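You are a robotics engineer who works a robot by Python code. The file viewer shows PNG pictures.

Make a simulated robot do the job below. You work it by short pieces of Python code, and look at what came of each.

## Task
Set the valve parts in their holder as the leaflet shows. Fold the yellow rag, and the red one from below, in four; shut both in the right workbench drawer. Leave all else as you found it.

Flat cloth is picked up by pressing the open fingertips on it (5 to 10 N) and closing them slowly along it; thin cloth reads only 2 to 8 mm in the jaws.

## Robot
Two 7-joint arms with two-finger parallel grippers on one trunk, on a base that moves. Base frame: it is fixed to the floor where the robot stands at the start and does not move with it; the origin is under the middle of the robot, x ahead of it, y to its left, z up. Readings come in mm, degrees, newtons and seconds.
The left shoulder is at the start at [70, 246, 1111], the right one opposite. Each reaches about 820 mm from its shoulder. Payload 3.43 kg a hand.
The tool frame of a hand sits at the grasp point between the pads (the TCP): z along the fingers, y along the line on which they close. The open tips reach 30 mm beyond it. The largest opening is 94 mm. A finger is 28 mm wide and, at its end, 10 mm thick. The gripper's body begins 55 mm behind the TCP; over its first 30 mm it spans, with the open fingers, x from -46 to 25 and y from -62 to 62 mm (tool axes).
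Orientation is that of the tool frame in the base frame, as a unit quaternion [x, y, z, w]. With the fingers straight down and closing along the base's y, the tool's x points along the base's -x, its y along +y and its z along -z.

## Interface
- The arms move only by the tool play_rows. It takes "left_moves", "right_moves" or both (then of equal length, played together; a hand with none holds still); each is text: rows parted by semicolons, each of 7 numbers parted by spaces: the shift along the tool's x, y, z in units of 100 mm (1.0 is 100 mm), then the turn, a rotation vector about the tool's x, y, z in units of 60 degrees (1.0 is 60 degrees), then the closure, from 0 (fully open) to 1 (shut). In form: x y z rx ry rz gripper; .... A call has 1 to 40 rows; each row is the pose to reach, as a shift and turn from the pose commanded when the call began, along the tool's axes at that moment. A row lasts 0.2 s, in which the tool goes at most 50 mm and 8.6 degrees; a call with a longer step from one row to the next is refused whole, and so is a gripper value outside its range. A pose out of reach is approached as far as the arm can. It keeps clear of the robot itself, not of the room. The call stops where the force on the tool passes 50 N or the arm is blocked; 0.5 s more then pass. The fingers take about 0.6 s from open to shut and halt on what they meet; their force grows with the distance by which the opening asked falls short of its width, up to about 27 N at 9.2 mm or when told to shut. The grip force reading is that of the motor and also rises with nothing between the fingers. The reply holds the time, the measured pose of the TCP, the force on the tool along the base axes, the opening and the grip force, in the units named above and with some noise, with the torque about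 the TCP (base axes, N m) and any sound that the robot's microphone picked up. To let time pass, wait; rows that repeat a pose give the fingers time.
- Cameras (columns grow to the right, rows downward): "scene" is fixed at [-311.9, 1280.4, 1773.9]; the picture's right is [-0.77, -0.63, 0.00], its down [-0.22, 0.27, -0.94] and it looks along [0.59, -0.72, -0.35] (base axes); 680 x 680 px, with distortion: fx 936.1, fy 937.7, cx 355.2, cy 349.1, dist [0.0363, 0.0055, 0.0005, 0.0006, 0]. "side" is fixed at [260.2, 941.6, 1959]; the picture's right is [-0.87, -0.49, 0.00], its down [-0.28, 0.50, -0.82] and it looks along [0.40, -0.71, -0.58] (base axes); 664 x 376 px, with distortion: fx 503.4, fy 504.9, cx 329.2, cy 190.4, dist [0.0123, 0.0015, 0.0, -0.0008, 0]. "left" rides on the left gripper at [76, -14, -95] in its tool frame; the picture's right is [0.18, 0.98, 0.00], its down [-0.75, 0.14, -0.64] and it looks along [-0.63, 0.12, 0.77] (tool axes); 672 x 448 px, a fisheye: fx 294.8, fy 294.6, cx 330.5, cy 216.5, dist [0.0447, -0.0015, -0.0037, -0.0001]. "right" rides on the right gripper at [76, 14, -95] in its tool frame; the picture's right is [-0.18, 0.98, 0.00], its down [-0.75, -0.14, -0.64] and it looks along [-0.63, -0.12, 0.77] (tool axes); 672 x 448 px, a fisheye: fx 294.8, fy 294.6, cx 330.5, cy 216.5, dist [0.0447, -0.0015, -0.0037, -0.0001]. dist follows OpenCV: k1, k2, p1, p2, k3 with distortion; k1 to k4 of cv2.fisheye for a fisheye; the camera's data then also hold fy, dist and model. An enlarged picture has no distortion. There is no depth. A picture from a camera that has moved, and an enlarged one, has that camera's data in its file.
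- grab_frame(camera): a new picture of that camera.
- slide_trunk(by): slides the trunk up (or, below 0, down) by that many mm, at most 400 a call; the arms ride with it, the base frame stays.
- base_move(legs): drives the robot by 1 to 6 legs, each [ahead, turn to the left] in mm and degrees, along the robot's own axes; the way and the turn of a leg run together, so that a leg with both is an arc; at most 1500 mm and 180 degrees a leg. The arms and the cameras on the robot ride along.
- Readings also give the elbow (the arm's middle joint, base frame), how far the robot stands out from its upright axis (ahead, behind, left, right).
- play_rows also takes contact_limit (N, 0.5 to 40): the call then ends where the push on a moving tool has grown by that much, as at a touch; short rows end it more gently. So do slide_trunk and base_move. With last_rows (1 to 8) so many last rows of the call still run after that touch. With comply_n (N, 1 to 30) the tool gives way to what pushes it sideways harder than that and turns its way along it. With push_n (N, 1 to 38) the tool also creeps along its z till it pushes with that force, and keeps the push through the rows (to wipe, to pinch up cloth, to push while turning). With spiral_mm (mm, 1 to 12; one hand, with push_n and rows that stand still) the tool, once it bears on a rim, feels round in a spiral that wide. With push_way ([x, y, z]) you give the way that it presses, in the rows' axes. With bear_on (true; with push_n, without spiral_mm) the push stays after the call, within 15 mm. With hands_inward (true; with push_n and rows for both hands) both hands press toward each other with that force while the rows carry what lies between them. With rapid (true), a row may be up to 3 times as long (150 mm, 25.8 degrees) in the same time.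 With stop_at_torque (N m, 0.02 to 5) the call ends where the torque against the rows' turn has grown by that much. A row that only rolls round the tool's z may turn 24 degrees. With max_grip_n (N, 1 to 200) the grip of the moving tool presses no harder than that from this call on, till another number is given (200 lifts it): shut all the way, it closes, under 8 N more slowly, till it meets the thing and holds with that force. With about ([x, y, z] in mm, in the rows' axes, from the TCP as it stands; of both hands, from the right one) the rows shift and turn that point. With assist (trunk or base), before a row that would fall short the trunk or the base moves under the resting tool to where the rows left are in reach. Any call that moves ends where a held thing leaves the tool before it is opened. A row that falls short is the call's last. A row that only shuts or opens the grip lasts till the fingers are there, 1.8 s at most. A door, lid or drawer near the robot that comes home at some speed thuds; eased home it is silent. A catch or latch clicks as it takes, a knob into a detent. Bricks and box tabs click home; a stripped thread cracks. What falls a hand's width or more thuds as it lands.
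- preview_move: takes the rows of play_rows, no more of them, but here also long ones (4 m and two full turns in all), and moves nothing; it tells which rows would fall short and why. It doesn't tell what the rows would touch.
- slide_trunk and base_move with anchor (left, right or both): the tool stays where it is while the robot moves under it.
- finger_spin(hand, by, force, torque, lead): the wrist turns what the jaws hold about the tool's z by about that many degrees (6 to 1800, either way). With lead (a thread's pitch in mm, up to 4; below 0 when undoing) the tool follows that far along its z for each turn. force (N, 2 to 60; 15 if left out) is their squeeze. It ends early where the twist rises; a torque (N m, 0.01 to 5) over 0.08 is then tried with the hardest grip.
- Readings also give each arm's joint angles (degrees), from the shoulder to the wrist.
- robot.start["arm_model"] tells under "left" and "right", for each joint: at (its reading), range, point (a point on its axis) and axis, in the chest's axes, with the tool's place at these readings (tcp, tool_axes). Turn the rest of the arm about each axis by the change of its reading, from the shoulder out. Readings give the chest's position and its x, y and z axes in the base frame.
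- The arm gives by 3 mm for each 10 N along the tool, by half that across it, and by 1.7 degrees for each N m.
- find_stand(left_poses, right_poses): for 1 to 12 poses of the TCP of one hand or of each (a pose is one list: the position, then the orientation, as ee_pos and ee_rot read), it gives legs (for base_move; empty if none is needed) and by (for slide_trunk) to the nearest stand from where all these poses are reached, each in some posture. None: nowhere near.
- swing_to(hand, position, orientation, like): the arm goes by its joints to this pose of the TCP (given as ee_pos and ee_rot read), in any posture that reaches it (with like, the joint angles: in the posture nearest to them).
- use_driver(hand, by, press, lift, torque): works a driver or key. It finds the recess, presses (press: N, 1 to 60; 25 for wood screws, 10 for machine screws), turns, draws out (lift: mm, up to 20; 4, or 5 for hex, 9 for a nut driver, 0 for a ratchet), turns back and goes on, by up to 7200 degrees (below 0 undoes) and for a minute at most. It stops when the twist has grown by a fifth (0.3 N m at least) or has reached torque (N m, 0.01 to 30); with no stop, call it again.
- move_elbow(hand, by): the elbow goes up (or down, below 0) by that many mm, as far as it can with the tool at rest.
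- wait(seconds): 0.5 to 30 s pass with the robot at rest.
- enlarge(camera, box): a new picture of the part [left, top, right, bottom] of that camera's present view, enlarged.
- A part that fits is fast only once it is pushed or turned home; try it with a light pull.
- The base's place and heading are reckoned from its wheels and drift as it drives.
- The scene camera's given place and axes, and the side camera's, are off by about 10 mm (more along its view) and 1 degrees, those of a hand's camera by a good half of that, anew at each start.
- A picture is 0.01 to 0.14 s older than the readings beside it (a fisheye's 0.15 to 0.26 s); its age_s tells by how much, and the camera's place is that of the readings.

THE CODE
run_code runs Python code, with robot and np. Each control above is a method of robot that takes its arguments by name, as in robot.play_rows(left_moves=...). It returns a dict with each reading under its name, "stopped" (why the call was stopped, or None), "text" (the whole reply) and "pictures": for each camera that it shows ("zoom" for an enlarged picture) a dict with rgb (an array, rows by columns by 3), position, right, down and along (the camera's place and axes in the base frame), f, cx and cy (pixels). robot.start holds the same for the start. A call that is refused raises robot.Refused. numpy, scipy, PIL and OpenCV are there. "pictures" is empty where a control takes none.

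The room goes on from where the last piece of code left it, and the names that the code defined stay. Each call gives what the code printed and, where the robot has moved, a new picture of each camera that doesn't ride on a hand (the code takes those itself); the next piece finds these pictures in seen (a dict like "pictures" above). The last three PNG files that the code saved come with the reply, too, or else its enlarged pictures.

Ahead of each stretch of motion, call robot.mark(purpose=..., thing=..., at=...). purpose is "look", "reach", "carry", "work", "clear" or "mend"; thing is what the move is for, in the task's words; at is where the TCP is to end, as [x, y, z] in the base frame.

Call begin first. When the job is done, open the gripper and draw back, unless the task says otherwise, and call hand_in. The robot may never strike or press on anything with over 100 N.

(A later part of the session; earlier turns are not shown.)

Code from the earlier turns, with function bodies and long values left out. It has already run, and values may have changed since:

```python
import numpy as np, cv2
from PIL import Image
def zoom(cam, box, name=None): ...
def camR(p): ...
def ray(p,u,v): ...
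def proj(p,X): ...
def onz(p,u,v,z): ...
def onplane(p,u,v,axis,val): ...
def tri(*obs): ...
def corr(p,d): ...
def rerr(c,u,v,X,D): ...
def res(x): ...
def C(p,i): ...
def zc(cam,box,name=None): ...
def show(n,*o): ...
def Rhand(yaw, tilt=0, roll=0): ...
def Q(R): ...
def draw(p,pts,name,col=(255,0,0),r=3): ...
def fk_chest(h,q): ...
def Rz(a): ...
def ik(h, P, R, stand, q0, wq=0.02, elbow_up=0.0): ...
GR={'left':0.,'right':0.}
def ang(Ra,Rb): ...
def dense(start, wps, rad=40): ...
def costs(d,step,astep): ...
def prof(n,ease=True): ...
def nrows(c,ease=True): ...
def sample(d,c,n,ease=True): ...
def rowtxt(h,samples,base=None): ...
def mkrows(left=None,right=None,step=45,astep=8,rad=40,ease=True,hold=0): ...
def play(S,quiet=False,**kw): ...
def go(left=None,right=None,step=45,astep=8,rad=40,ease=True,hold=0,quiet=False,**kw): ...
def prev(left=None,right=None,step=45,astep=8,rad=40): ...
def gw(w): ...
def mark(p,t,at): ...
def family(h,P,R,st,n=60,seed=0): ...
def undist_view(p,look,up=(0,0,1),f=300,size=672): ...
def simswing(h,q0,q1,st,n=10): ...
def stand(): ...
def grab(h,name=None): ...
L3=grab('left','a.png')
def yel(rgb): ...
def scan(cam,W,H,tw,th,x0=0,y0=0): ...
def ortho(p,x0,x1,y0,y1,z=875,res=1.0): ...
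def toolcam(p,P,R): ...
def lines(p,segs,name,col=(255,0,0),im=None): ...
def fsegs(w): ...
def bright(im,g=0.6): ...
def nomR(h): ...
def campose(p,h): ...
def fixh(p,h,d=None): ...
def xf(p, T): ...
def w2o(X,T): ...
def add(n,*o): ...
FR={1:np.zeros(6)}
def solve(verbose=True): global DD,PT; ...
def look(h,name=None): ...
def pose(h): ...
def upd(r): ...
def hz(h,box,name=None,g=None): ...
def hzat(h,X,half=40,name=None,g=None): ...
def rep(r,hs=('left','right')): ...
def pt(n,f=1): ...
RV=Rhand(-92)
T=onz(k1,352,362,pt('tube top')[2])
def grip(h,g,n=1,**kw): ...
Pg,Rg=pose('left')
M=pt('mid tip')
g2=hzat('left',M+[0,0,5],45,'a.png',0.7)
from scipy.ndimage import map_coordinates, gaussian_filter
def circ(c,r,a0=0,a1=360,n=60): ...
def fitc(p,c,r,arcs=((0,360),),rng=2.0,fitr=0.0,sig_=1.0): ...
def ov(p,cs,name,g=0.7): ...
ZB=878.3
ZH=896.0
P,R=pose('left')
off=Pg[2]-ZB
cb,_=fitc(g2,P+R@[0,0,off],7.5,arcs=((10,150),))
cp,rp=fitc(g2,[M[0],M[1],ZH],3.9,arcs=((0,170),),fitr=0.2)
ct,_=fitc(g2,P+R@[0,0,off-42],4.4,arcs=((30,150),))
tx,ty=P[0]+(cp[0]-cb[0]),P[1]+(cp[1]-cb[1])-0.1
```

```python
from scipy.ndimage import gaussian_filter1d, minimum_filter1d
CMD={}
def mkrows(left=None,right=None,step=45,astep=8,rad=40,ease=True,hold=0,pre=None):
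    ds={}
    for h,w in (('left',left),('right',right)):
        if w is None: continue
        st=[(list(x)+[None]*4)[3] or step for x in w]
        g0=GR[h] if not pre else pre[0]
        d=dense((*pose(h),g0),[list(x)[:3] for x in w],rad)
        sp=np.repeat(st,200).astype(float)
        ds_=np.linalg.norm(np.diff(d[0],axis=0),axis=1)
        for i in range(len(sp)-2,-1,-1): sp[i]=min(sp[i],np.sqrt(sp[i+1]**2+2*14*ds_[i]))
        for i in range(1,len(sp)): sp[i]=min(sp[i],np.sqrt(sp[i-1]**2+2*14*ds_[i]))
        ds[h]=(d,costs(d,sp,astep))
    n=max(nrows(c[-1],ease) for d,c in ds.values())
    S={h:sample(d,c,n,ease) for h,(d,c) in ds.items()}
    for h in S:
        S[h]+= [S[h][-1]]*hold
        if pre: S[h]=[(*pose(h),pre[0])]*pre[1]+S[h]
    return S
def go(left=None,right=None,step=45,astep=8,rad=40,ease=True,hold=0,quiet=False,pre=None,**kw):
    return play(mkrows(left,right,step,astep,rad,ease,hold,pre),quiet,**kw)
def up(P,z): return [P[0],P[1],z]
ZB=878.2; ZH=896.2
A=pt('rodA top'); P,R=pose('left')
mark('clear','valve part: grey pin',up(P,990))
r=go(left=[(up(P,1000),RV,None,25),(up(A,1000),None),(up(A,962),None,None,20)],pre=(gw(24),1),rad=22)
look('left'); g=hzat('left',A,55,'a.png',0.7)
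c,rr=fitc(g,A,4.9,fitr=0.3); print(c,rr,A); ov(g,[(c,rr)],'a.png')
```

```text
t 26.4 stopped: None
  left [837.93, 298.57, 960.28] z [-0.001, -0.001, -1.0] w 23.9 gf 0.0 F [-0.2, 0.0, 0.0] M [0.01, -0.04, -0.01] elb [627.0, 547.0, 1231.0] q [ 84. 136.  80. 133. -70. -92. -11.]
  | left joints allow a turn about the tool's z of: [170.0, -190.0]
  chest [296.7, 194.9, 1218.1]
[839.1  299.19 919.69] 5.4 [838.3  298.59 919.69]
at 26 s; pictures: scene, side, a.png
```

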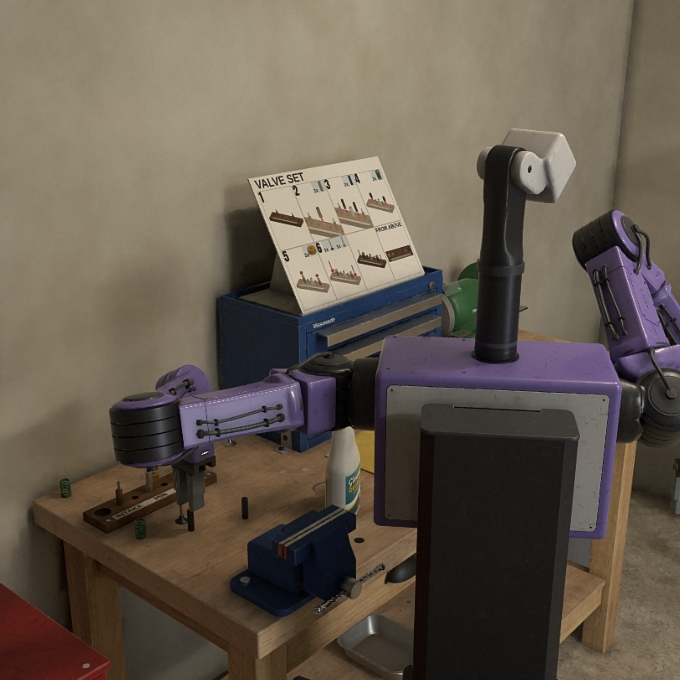

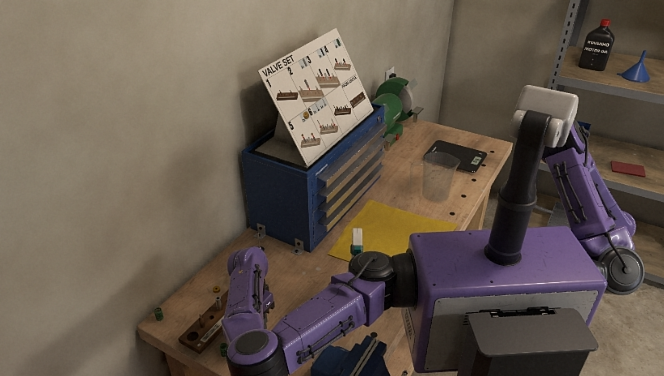

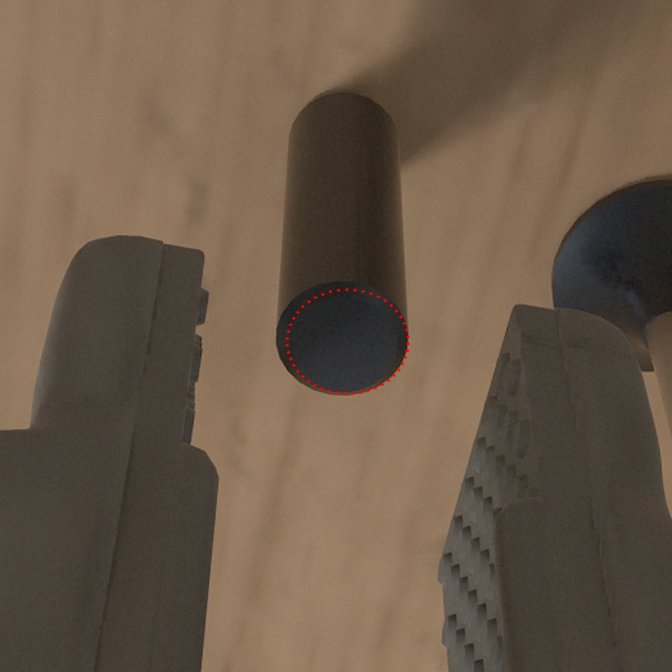

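```python
c,rr=fitc(g,A-[0,0,0.9],5.85); print(c)
mark('reach','valve part: black rod',up(c,931))
go(left=[(up(c,931),RV,None,18)],quiet=True); r=grip('left',1.0); Pg,Rg=pose('left'); off=Pg[2]-ZB
H=pt('rodholeL')
mark('carry','valve part: black rod',up(H,ZH+off-14))
go(left=[(up(c,1012),RV,None,30),(up(H,1012),None),(up(H,ZH+off+8),None,None,22)],rad=25,hold=1)
P,R=pose('left'); g2=hzat('left',up(H,ZH+5),45); s=zc('scene',[112,460,172,520],'b.png')
cb,_=fitc(g2,P+R@[0,0,off-0.9],5.85,arcs=((10,160),)); ch,rh=fitc(g2,up(H,ZH),6.4,arcs=((0,180),),fitr=0.2)
print(cb,ch,rh,P); ov(g2,[(cb,5.85),(ch,rh)],'a.png',0.6)
```

```text
[838.65 298.89 918.79]
t 27.9 stopped: None
  left [838.73, 298.6, 931.26] z [-0.001, -0.001, -1.0] w 10.6 gf 27.4 F [-0.1, 0.2, 0.2] M [-0.02, -0.02, -0.01] elb [635.0, 545.0, 1225.0] q [ 85. 134.  74. 131. -75. -87. -11.]
  | left joints allow a turn about the tool's z of: [160.0, -190.0]
  chest [296.7, 194.9, 1218.1]
t 30.7 stopped: None
  left [985.88, 306.34, 957.71] z [-0.0, -0.001, -1.0] w 10.6 gf 26.7 F [-0.1, -0.2, -0.9] M [0.06, -0.05, 0.0] elb [721.0, 498.0, 1225.0] q [ 85. 115.  81.  99. -63. -92. -24.]
  | left joints allow a turn about the tool's z of: [150.0, -200.0]
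  chest [296.8, 195.0, 1221.7]
[985.93 306.31 905.55] [985.07 305.55 896.2 ] 6.0 [985.88 306.34 957.71]
at 31 s; pictures: scene, side, b.png, a.png
```

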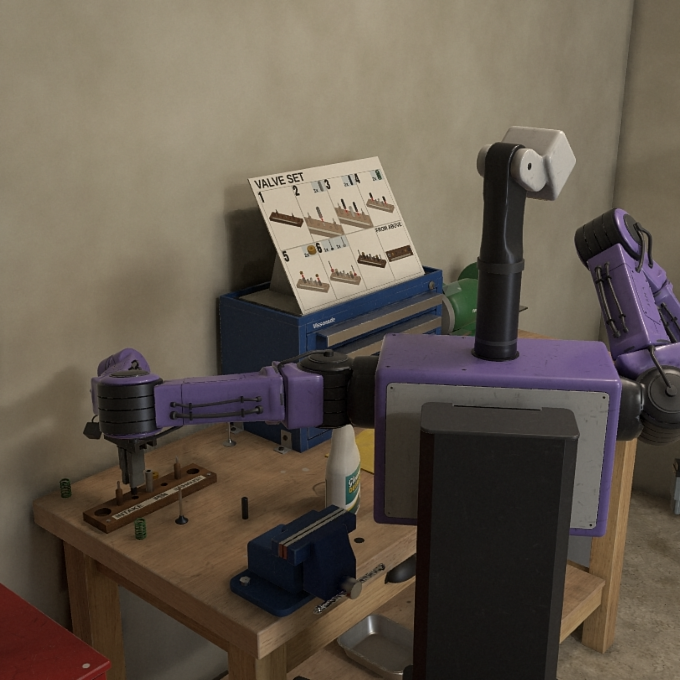

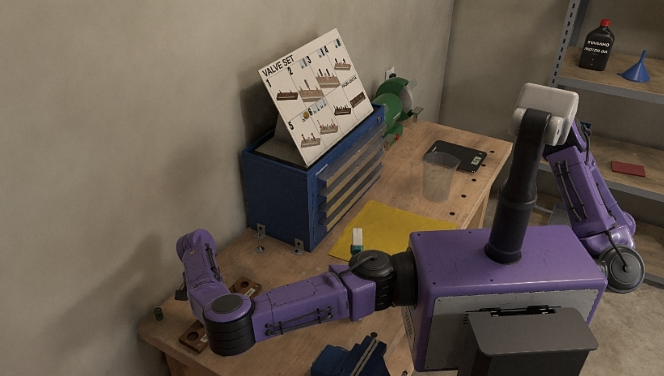

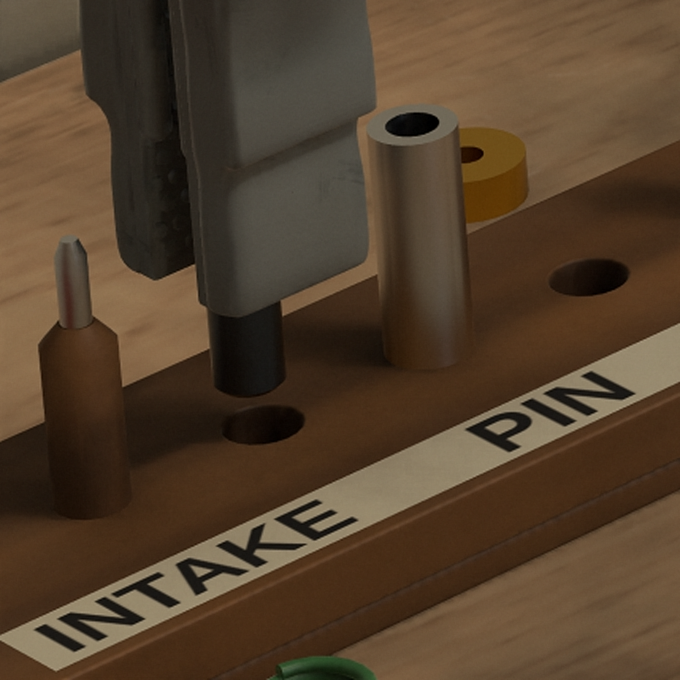

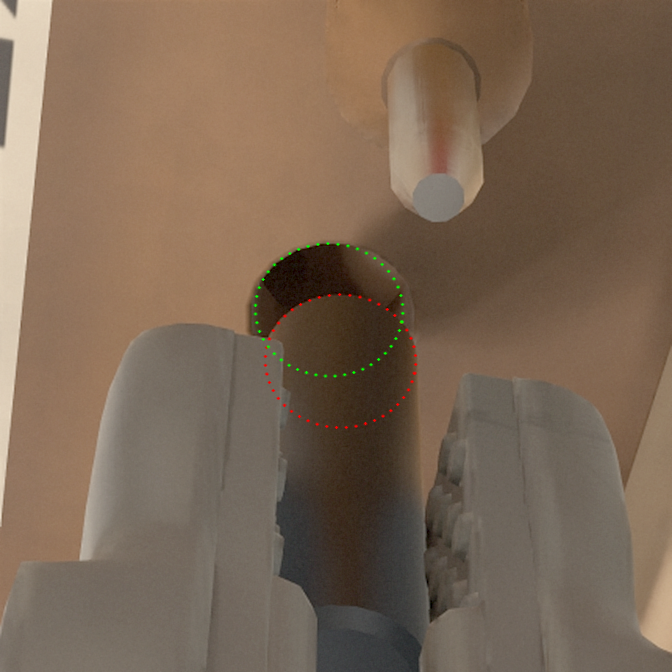

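```python
ch,rh=fitc(g2,up(H,ZH),6.6,arcs=((0,180),)); print(ch)
tx,ty=P[0]+(ch[0]-cb[0]),P[1]+(ch[1]-cb[1])
r=go(left=[([tx,ty,ZH+off+3],RV),([tx,ty,ZH+off-19],None)],step=6,rad=0,ease=False,contact_limit=5)
print('depth',ZH+off-pose('left')[0][2])
s=zc('scene',[112,460,172,520],'b.png')
```

```text
[985.52 305.05 896.2 ]
t 32.5 stopped: stopped in row 5 (left hand): the force on the tool changed by as much as was asked; the commanded pose now lies on the row's line, as far along as the tool got
  left [986.13, 304.45, 937.44] z [0.003, 0.002, -1.0] w 10.6 gf 26.8 F [0.2, -0.1, 0.5] M [-0.08, -0.01, -0.03] elb [726.0, 494.0, 1223.0] q [ 85. 114.  78.  98. -65. -87. -25.]
  | left joints allow a turn about the tool's z of: [150.0, -200.0]
  | stopped in row 5 (left hand): the force on the tool changed by as much as was asked; the commanded pose now lies on the row's line, as far along as the tool got
  chest [296.7, 194.8, 1221.6]
depth 11.813214860464313
at 32 s; pictures: scene, side, b.png
```

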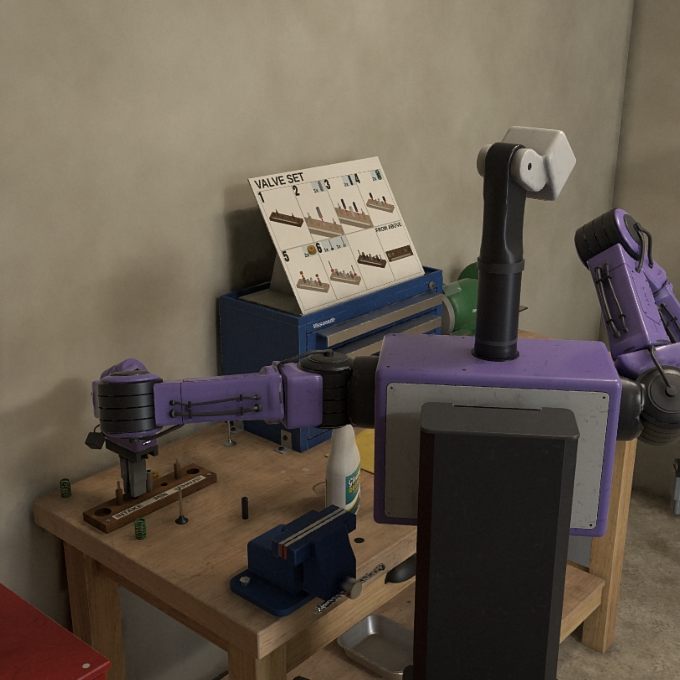

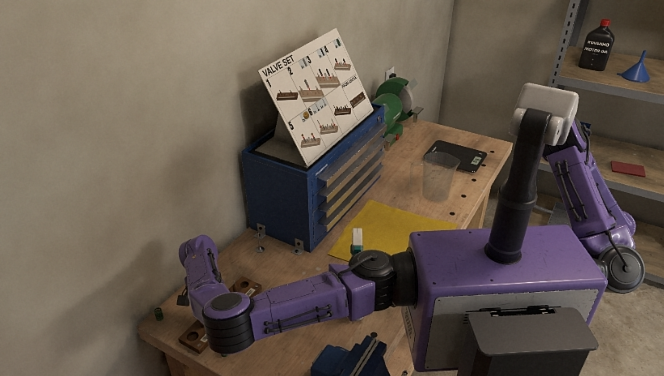

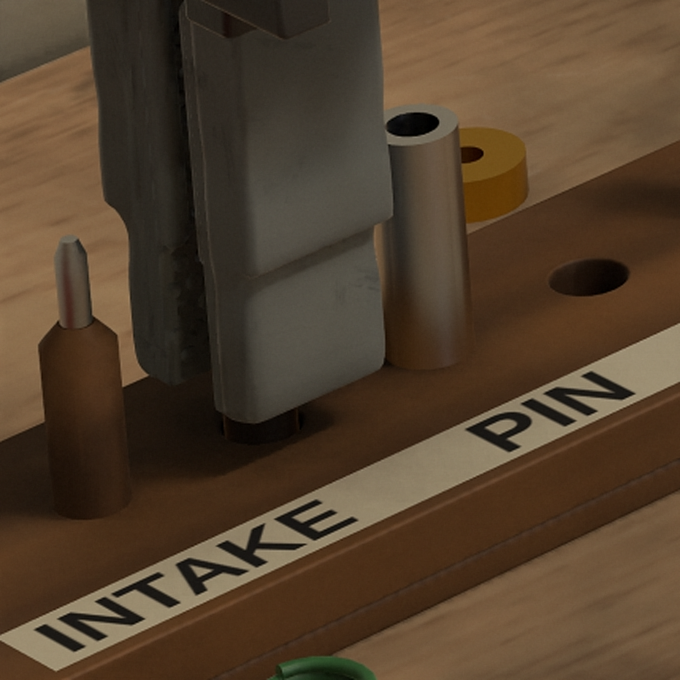

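```python
B=pt('rodB top'); P,R=pose('left')
w=[(up(P,1000),RV,None,25),(up(B,1000),None),(up(B,960),None,None,22)]
mark('reach','valve part: black rod',up(B,931))
r=go(left=w,pre=(gw(24),1),rad=24)
g=hzat('left',B,55); c,rr=fitc(g,B-[0,0,0.9],5.85); print(c,B); ov(g,[(c,rr)],'a.png')
assert np.linalg.norm((c-B)[:2])<1.8 and not r['stopped']
go(left=[(up(c,931),RV,None,18)],quiet=True); r=grip('left',1.0); Pg,Rg=pose('left'); off=Pg[2]-ZB
H=pt('rodholeR')+[0,-0.5,0]
mark('carry','valve part: black rod',up(H,ZH+off-12))
go(left=[(up(c,1010),RV,None,30),(up(H,1010),None),(up(H,ZH+off+8),None,None,22)],rad=25,hold=1)
P,R=pose('left'); g2=hzat('left',up(H,ZH+5),45); s=zc('scene',[135,450,195,510],'b.png')
cb,_=fitc(g2,P+R@[0,0,off-0.9],5.85,arcs=((10,160),)); ch,rh=fitc(g2,up(H,ZH),6.6,arcs=((0,180),))
print(cb,ch,rh,P); ov(g2,[(cb,5.85),(ch,rh)],'c.png',0.6)
```

```text
t 35.6 stopped: None
  left [792.87, 206.67, 960.43] z [0.003, 0.003, -1.0] w 24.6 gf 0.0 F [-0.4, 0.3, 0.0] M [-0.06, -0.06, -0.01] elb [696.0, 515.0, 1245.0] q [ 78. 121.  83. 141. -73. -89.  12.]
  | left joints allow a turn about the tool's z of: [190.0, -160.0]
  chest [296.6, 194.9, 1221.7]
[793.66 207.03 919.01] [793.71 206.73 919.91]
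t 37.1 stopped: None
  left [793.95, 206.72, 930.59] z [-0.004, -0.003, -1.0] w 10.6 gf 26.6 F [-0.1, 0.1, 0.0] M [-0.06, -0.04, -0.02] elb [704.9, 509.0, 1241.0] q [ 77. 119.  78. 138. -79. -83.  11.]
  | left joints allow a turn about the tool's z of: [180.0, -160.0]
  chest [296.8, 194.8, 1221.7]
t 39.8 stopped: None
  left [983.97, 236.42, 956.86] z [0.004, 0.001, -1.0] w 10.6 gf 27.0 F [0.0, -0.1, 0.0] M [-0.01, -0.01, -0.01] elb [754.0, 468.0, 1227.0] q [ 81. 106.  85.  99. -63. -91. -15.]
  | left joints allow a turn about the tool's z of: [160.0, -190.0]
  chest [296.9, 194.9, 1221.7]
[984.05 236.67 905.37] [983.36 236.43 896.2 ] 6.6 [983.97 236.42 956.86]
at 40 s; pictures: scene, side, a.png, b.png, c.png
```

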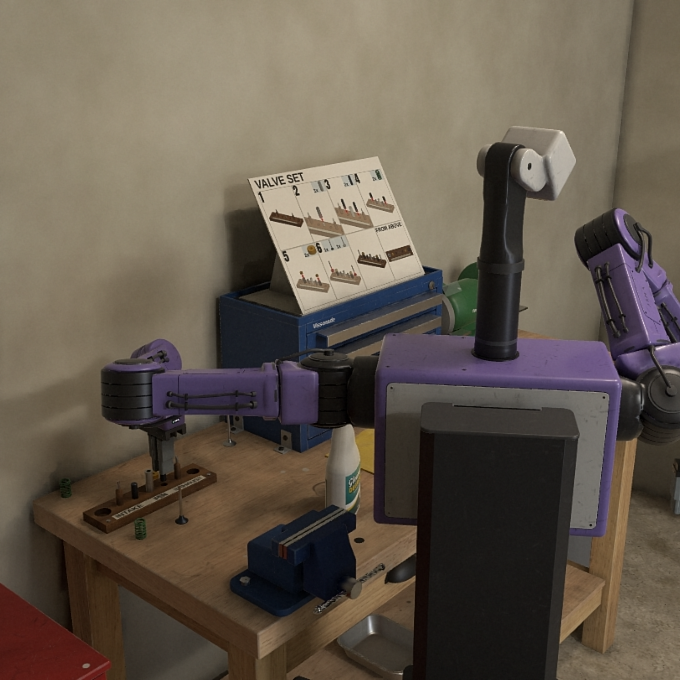

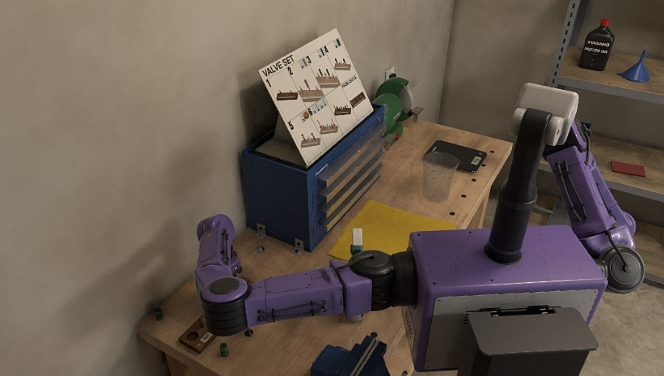

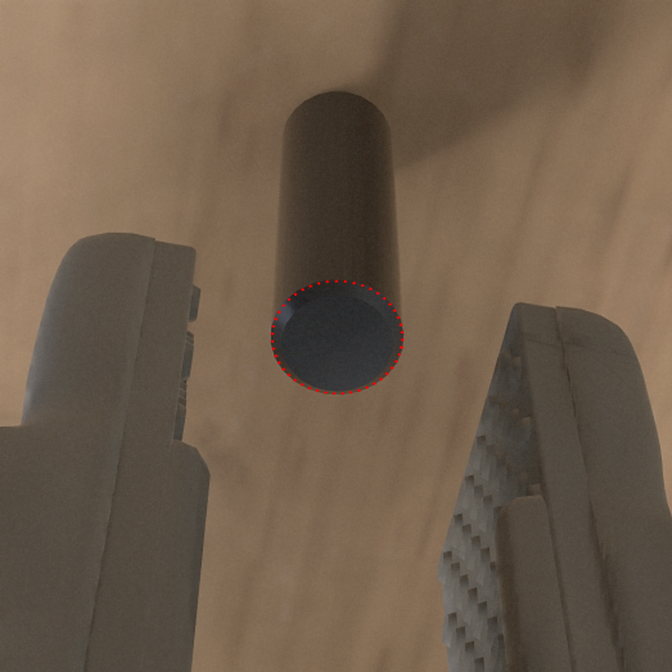

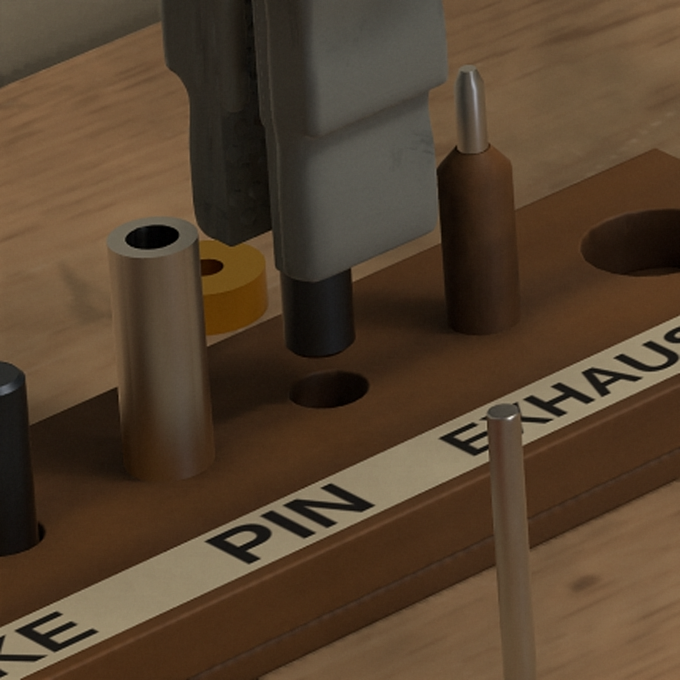

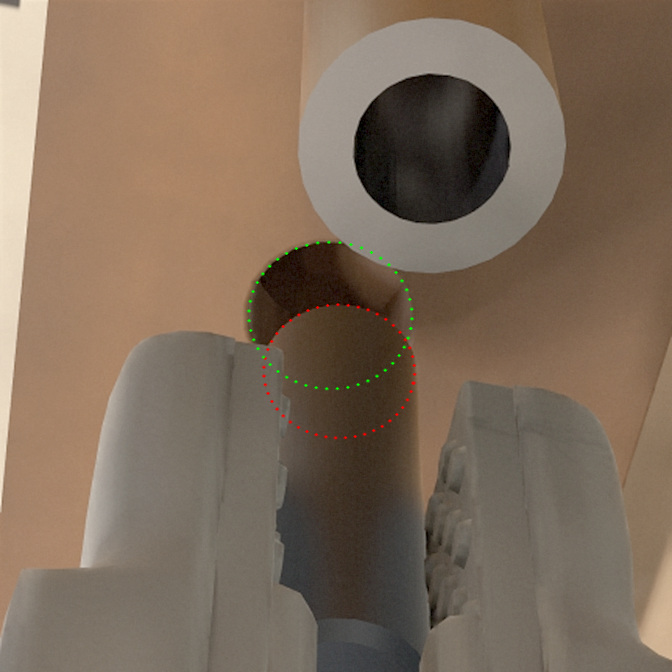

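```python
tx,ty=P[0]-0.7,P[1]-0.5
r=go(left=[([tx,ty,ZH+off+3],RV),([tx,ty,ZH+off-13.5],None)],step=6,rad=0,ease=False,contact_limit=5)
dep=ZH+off-pose('left')[0][2]; print('depth',dep); assert dep>11
S2=pt('spring2 top'); P,R=pose('left')
mark('reach','valve part: green spring',up(S2,923))
r=go(left=[(up(P,1000),RV,None,25),(up(S2,1000),None,gw(40)),(up(S2,955),None,None,25)],pre=(gw(24),1),rad=24)
g=hzat('left',S2,55); c,rr=fitc(g,S2-[0,0,1.5],10.8,arcs=((180,360),),fitr=0.4); c2,r2=fitc(g,up(S2,ZB+1.5),10.8,arcs=((0,180),),fitr=0.4); print(c,rr,c2,r2,S2); ov(g,[(c,rr),(c2,r2)],'a.png')
```

```text
t 41.6 stopped: stopped in row 4 (left hand): the force on the tool changed by as much as was asked; the commanded pose now lies on the row's line, as far along as the tool got
  left [983.25, 235.88, 936.6] z [0.002, 0.002, -1.0] w 10.6 gf 26.7 F [-0.4, 0.0, 0.4] M [0.0, 0.0, 0.0] elb [758.0, 464.0, 1225.0] q [ 81. 105.  82.  98. -65. -87. -16.]
  | left joints allow a turn about the tool's z of: [160.0, -190.0]
  | stopped in row 4 (left hand): the force on the tool changed by as much as was asked; the commanded pose now lies on the row's line, as far along as the tool got
  chest [296.7, 194.9, 1221.6]
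depth 11.987296758692196
t 44.7 stopped: None
  left [889.24, 370.15, 955.33] z [-0.003, -0.005, -1.0] w 38.7 gf 0.0 F [0.3, 0.1, 0.2] M [-0.01, 0.06, 0.0] elb [618.0, 550.0, 1228.0] q [ 86. 138.  78. 118. -67. -91. -27.]
  | left joints allow a turn about the tool's z of: [150.0, -280.0]
  chest [296.8, 194.9, 1221.7]
[891.33 370.37 909.93] 10.200000000000001 [891.23 369.97 879.7 ] 10.200000000000001 [889.93 370.77 911.43]
at 45 s; pictures: scene, side, a.png
```

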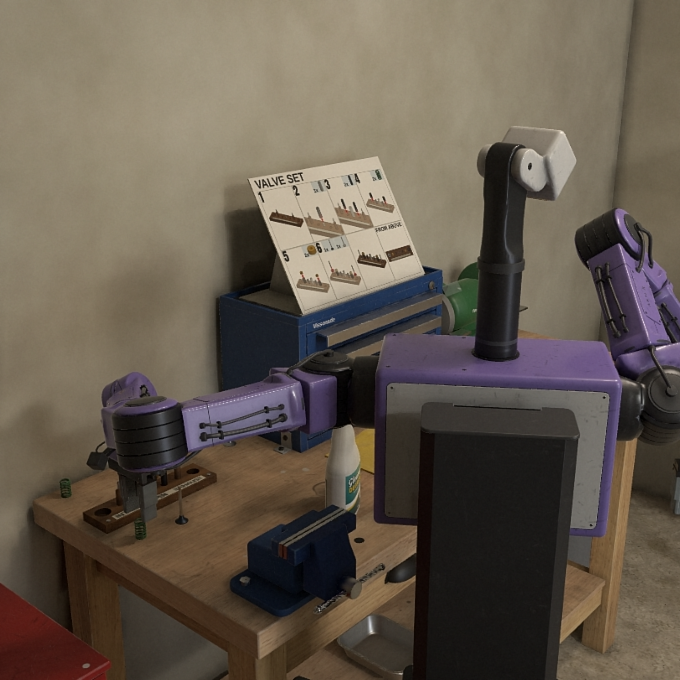

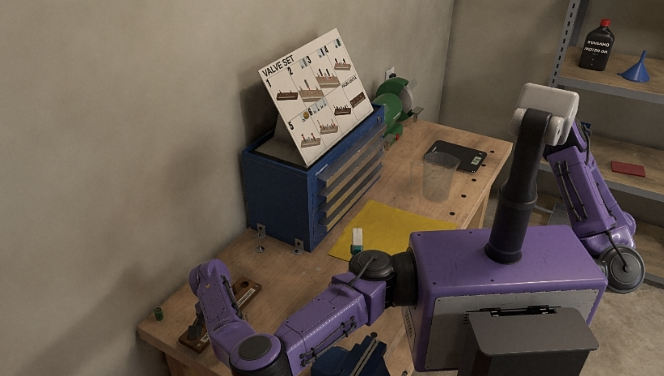

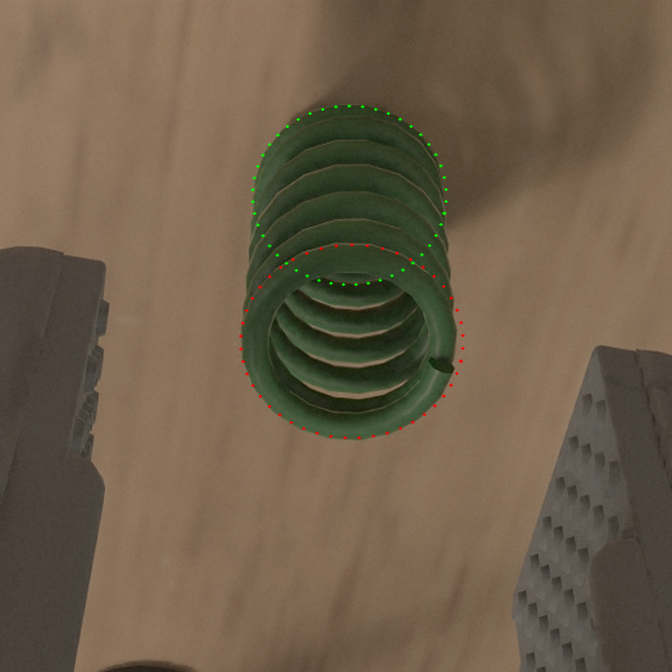

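```python
c=np.array([891.1,370.2,0])
go(left=[(up(c,924),RV,gw(32),18)],quiet=True); r=grip('left',1.0); Pg,Rg=pose('left'); off=Pg[2]-ZB
H=pt('pinR tip')+[-0.4,-0.5,0]
mark('carry','valve part: green spring',up(H,ZH+off))
go(left=[(up(c,1018),RV,None,32),(up(H,1018),None),(up(H,H[2]+off+4),None,None,20)],rad=30,hold=1)
P,R=pose('left'); g2=hzat('left',up(H,935),60); s=zc('scene',[145,440,205,500],'b.png')
cb,_=fitc(g2,P+R@[0,0,off-1.3],10.0,arcs=((20,150),)); ch,rh=fitc(g2,up(H,ZH),6.9,arcs=((0,180),),fitr=0.2)
print(cb,ch,rh,P); ov(g2,[(cb,10),(ch,rh)],'c.png',0.6)
```

```text
t 46.1 stopped: None
  left [890.84, 370.48, 923.18] z [0.003, 0.002, -1.0] w 18.9 gf 26.9 F [0.2, 0.1, -0.1] M [-0.01, 0.06, 0.0] elb [624.0, 548.0, 1215.0] q [ 89. 136.  72. 117. -73. -87. -28.]
  | left joints allow a turn about the tool's z of: [150.0, -210.0]
  chest [296.8, 194.9, 1221.7]
t 48.9 stopped: None
  left [983.0, 202.3, 992.58] z [-0.007, 0.003, -1.0] w 18.9 gf 27.0 F [0.0, -0.1, -0.4] M [0.01, 0.01, -0.01] elb [767.0, 453.0, 1230.0] q [ 78. 103.  94.  99. -58. -99.  -8.]
  | left joints allow a turn about the tool's z of: [160.0, -180.0]
  chest [296.9, 194.8, 1221.5]
[982.8 201.7 948.9] [982.69 202.26 896.2 ] 6.5 [983.   202.3  992.58]
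at 49 s; pictures: scene, side, b.png, c.png
```

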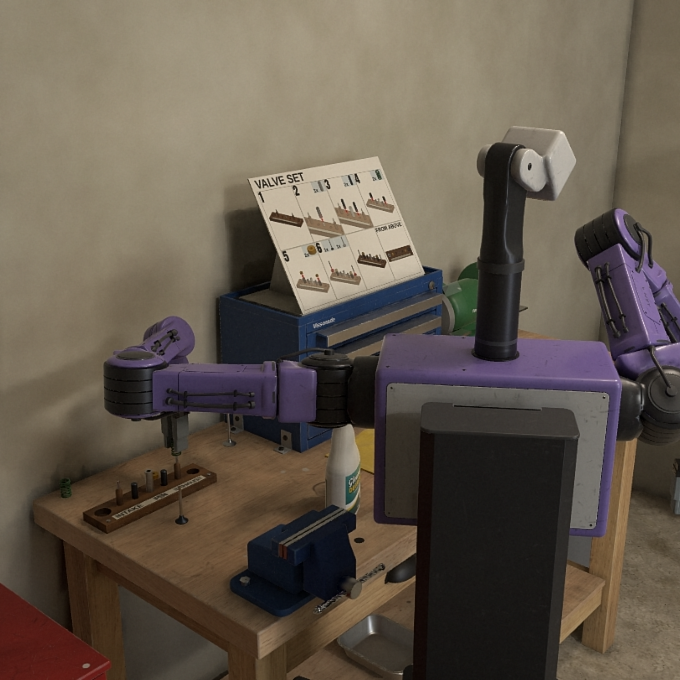

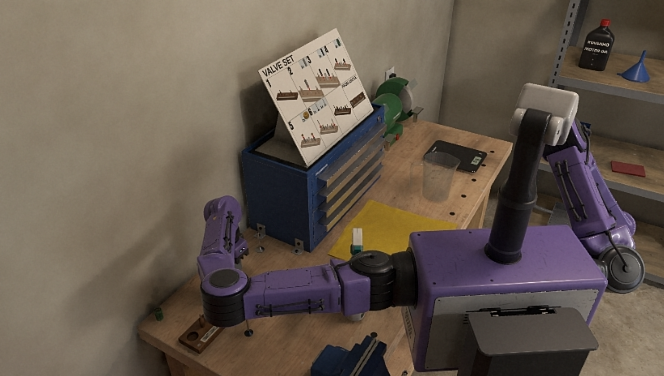

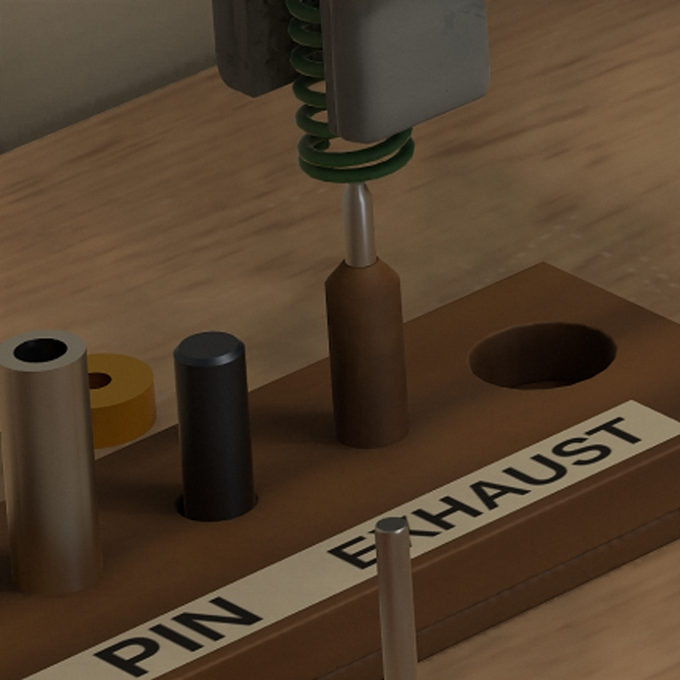

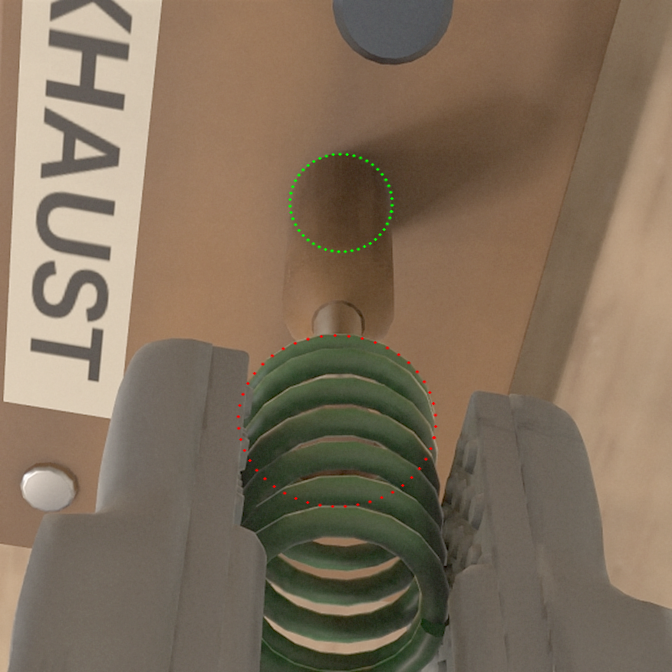

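```python
r=go(left=[([P[0]-0.1,P[1]+0.2,ZH+off+12],RV,None,12),([P[0]-0.1,P[1]+0.2,ZH+off-1.5],None,None,6)],rad=0,ease=False,contact_limit=5)
print('gap',pose('left')[0][2]-ZH-off)
zz=zoom('left',[130,0,530,290]); zq=dict(L3); 
for k in ('dist','model','fy'): zq.pop(k)
zq.update(f=zz['f'],cx=zz['cx'],cy=zz['cy']); zq=fixh(zq,'left')
print('wall/floor',onz(zq,467,72,0),onz(zq,452,118,0),'bench back',onz(zq,520,484,ZB),onz(zq,660,283,ZB))
zs_=zc('scene',[520,420,610,510]); print('corner',w2o(onz(zs_,492,392,0),FR[1]))
s=zc('scene',[20,450,120,550],'b.png')
```

```text
t 51.6 stopped: None
  left [982.73, 202.07, 941.34] z [0.006, 0.002, -1.0] w 18.9 gf 27.0 F [0.1, 0.3, 2.7] M [0.0, -0.02, 0.02] elb [772.0, 446.0, 1226.0] q [ 77. 101.  87.  98. -64. -87. -12.]
  | left joints allow a turn about the tool's z of: [160.0, -180.0]
  chest [296.5, 195.0, 1221.5]
gap 0.16023350694354122
wall/floor [1174.26  613.19    0.  ] [1164.65  536.63    0.  ] bench back [1151.74  124.67  878.2 ] [1163.73  352.91  878.2 ]
corner [ 1093.59 -1985.87     2.97]
at 52 s; pictures: scene, side, b.png
```

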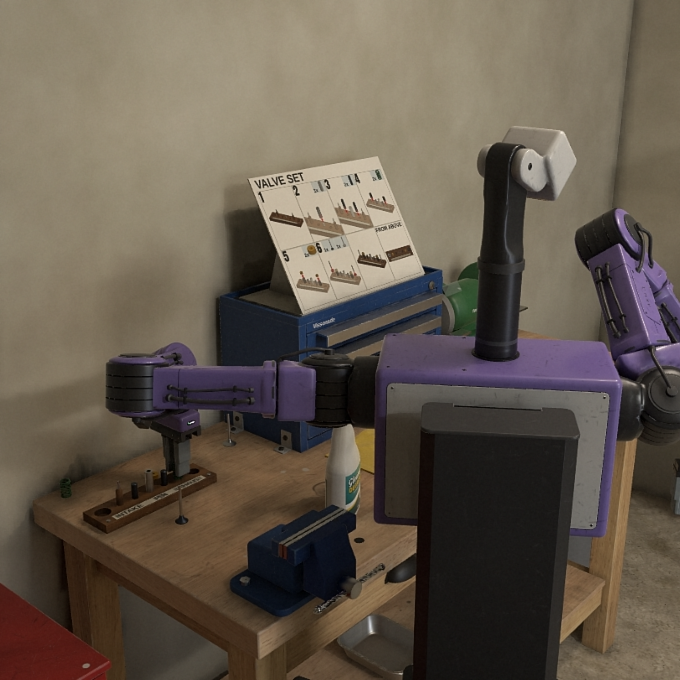

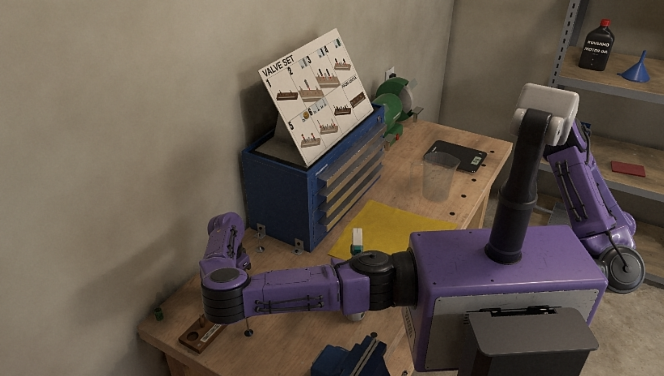

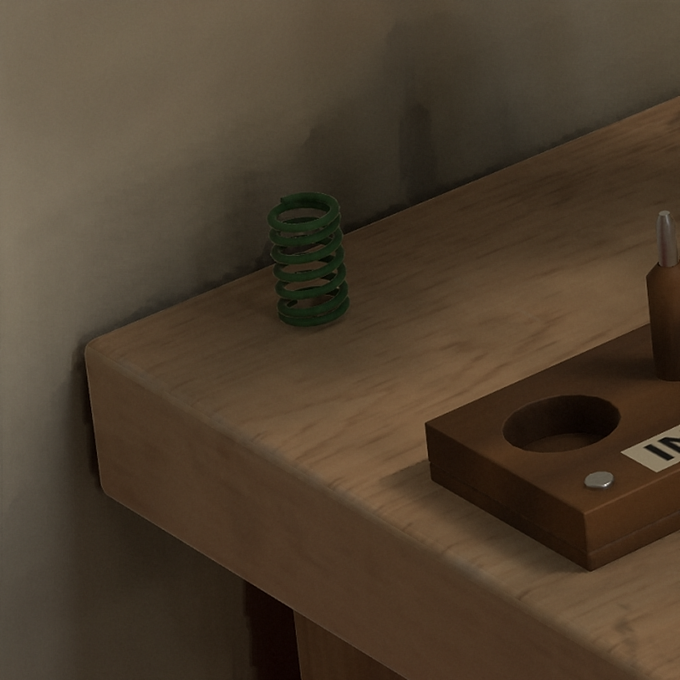

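```python
S1=pt('spring1 top'); P,R=pose('left'); RT=Rhand(-2,20)
def tcp_for(G,R,d): return np.array(G,float)-d*R[:,2]
Tg=tcp_for(up(S1,903),RT,19)
w=[(up(P,1000),RV,None,28),(Tg+[0,0,75],RT,gw(40)),(Tg+[0,0,36],None,None,25)]
r=prev(left=[x[:3] for x in w]+[(Tg,None)])
assert 'every row' in r['text']
mark('reach','valve part: green spring',Tg)
r=go(left=w,pre=(gw(32),1),rad=24)
g=hzat('left',S1,55); c,rr=fitc(g,S1-[0,0,3],10,arcs=((-90,90),),rng=3); c2,r2=fitc(g,up(S1,ZB+1.3),10,arcs=((90,270),),rng=3); print(c,rr,c2,r2,S1); ov(g,[(c,rr),(c2,r2)],'a.png')
```

```text
16 rows: every row is in reach
t 55.9 stopped: None
  left [1110.52, 366.9, 954.29] z [0.338, -0.018, -0.941] w 40.9 gf 0.0 F [1.4, -7.2, 2.1] M [1.04, 0.26, 0.44] elb [744.0, 478.0, 1232.0] q [ 78. 109.  82.  78. -73. -63.  44.]
  | left joints allow a turn about the tool's z of: [210.0, -130.0]
  chest [297.0, 194.8, 1221.5]
[1118.44  364.49  910.48] 10 [1116.49  363.64  879.5 ] 10 [1115.69  366.34  913.48]
at 56 s; pictures: scene, side, a.png
```

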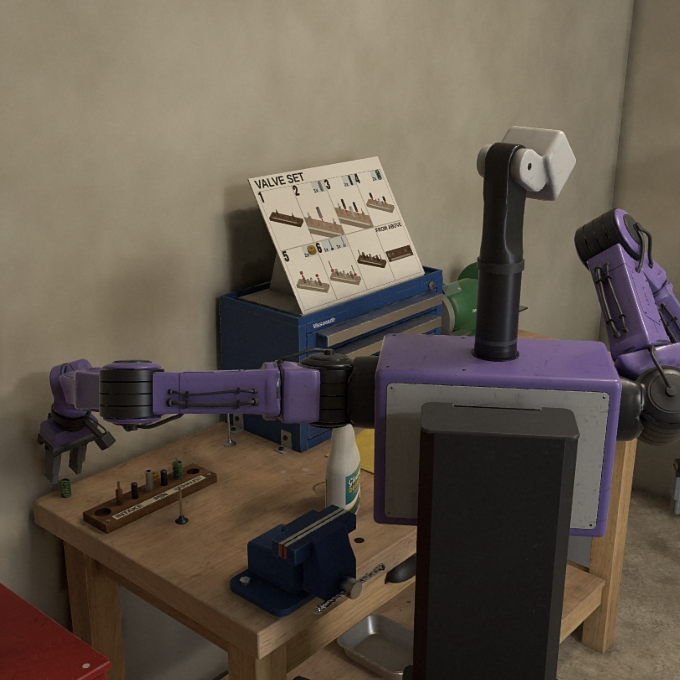

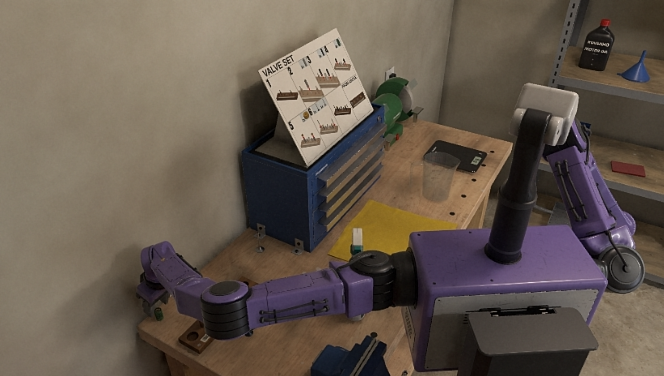

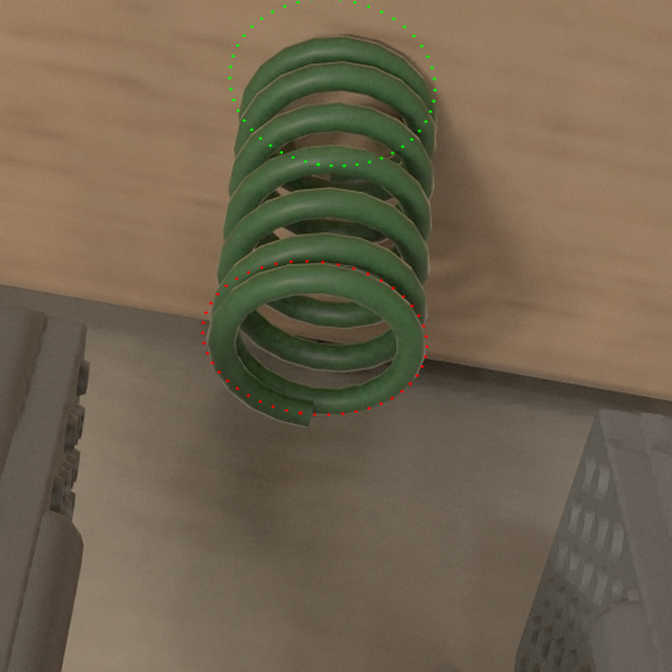

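```python
c2,r2=fitc(g,[1121,364.5,ZB+1.3],10,arcs=((110,250),),rng=3); print(c2)
for z in (907,908.5,910): print(onz(g,316,338,z))
print('scene',w2o(onz(s,313,305,PT['dog0'][2]+1.3),FR[1]), w2o(onz(s,304,213,PT['dog0'][2]+31),FR[1]))
ov(g,[(c2,10),(up(c2,908.5),10)],'a.png')
zc('scene',[10,340,170,500],'b.png'); zc('side',[100,225,260,330],'c.png')
```

```text
[1123.25  365.65  879.5 ]
[1121.79  364.85  907.  ]
[1120.12  364.73  908.5 ]
[1118.44  364.61  910.  ]
scene [1120.22  364.66  879.77] [1119.09  365.03  909.47]
at 56 s; pictures: a.png, b.png, c.png
```

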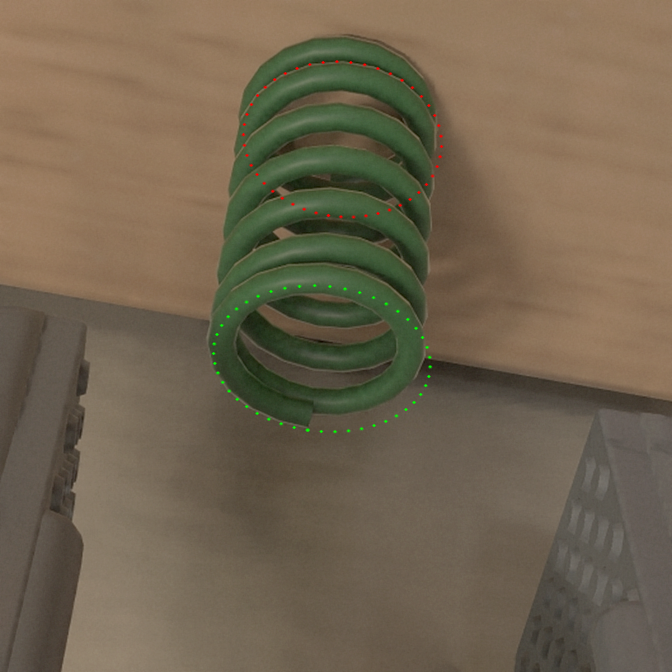

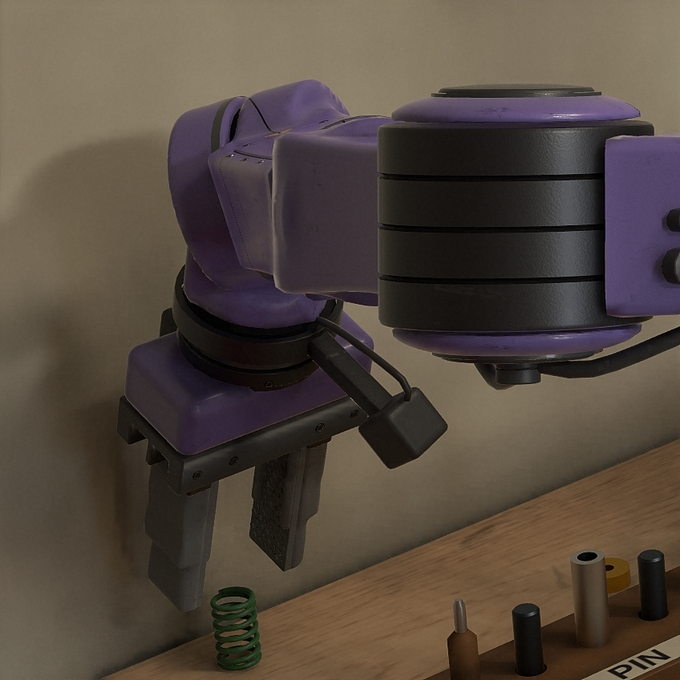

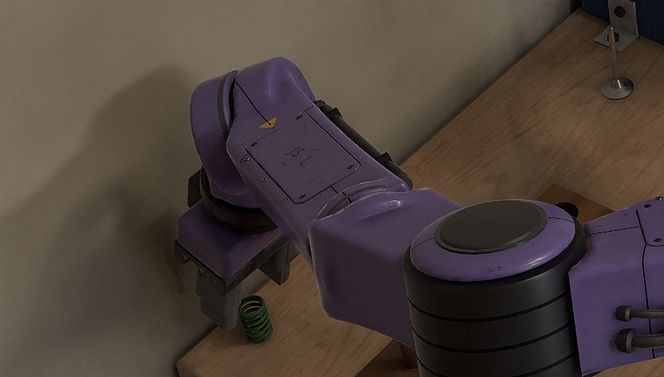

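```python
c=np.array([1120.2,364.7,903]); Tg=tcp_for(c,RT,19)
go(left=[(Tg,RT,gw(32),18)]); r=grip('left',1.0); Pg,Rg=pose('left')
bt=Rg.T@(up(c,ZB)-Pg); bt[1]=0; ax=Rg.T@np.array([0,0,1.]); print(bt,ax)
RT2=Rz(-90)@RT
H=pt('pinL tip')+[-0.2,0,0]
def tcp_at(X,R,b): return np.array(X,float)-R@b
Th=tcp_at(up(H,H[2]+4),RT2,bt)
mark('carry','valve part: green spring',tcp_at(up(H,ZH),RT2,bt))
r=go(left=[(Pg+[-6,0,92],RT,None,32),(Th+[0,0,24],RT2),(Th,None,None,20)],rad=30,hold=1)
P,R=pose('left'); g2=hzat('left',up(H,935),65); s=zc('scene',[90,460,150,520],'b.png')
cb,_=fitc(g2,P+R@bt+[0,0,1.3],10.0,arcs=((20,150),)); ch,rh=fitc(g2,up(H,ZH),6.5,arcs=((0,180),))
print(P+R@bt,cb,ch,rh,P); ov(g2,[(cb,10),(ch,rh)],'c.png',0.6)
```

```text
t 56.8 stopped: None
  left [1113.22, 365.33, 920.89] z [0.344, -0.013, -0.939] w 31.9 gf 0.0 F [1.0, -7.3, 2.2] M [1.04, 0.23, 0.45] elb [754.0, 468.0, 1227.0] q [ 77. 106.  77.  75. -74. -56.  42.]
  | left joints allow a turn about the tool's z of: [210.0, -130.0]
  chest [297.1, 195.0, 1221.5]
t 57.4 stopped: None
  left [1113.64, 364.49, 920.71] z [0.344, -0.01, -0.939] w 18.8 gf 27.3 F [0.7, -6.8, 2.2] M [0.97, 0.19, 0.42] elb [755.0, 467.0, 1227.0] q [ 77. 106.  77.  75. -74. -57.  43.]
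  | left joints allow a turn about the tool's z of: [210.0, -130.0]
  chest [296.9, 194.9, 1221.5]
[ 8.5   0.   42.17] [-0.34  0.   -0.94]
t 61.3 stopped: None
  left [986.11, 346.07, 990.37] z [-0.014, -0.341, -0.94] w 18.8 gf 26.5 F [-0.6, -0.4, -3.2] M [-0.08, -0.13, 0.1] elb [676.0, 527.0, 1206.0] q [ 94. 126.  81.  93. -47. -92. -43.]
  | left joints allow a turn about the tool's z of: [170.0, -290.0]
  chest [297.2, 194.9, 1220.8]
[985.85 339.66 947.84] [984.85 337.46 949.14] [987.28 338.42 896.2 ] 6.5 [986.11 346.07 990.37]
at 61 s; pictures: scene, side, b.png, c.png
```

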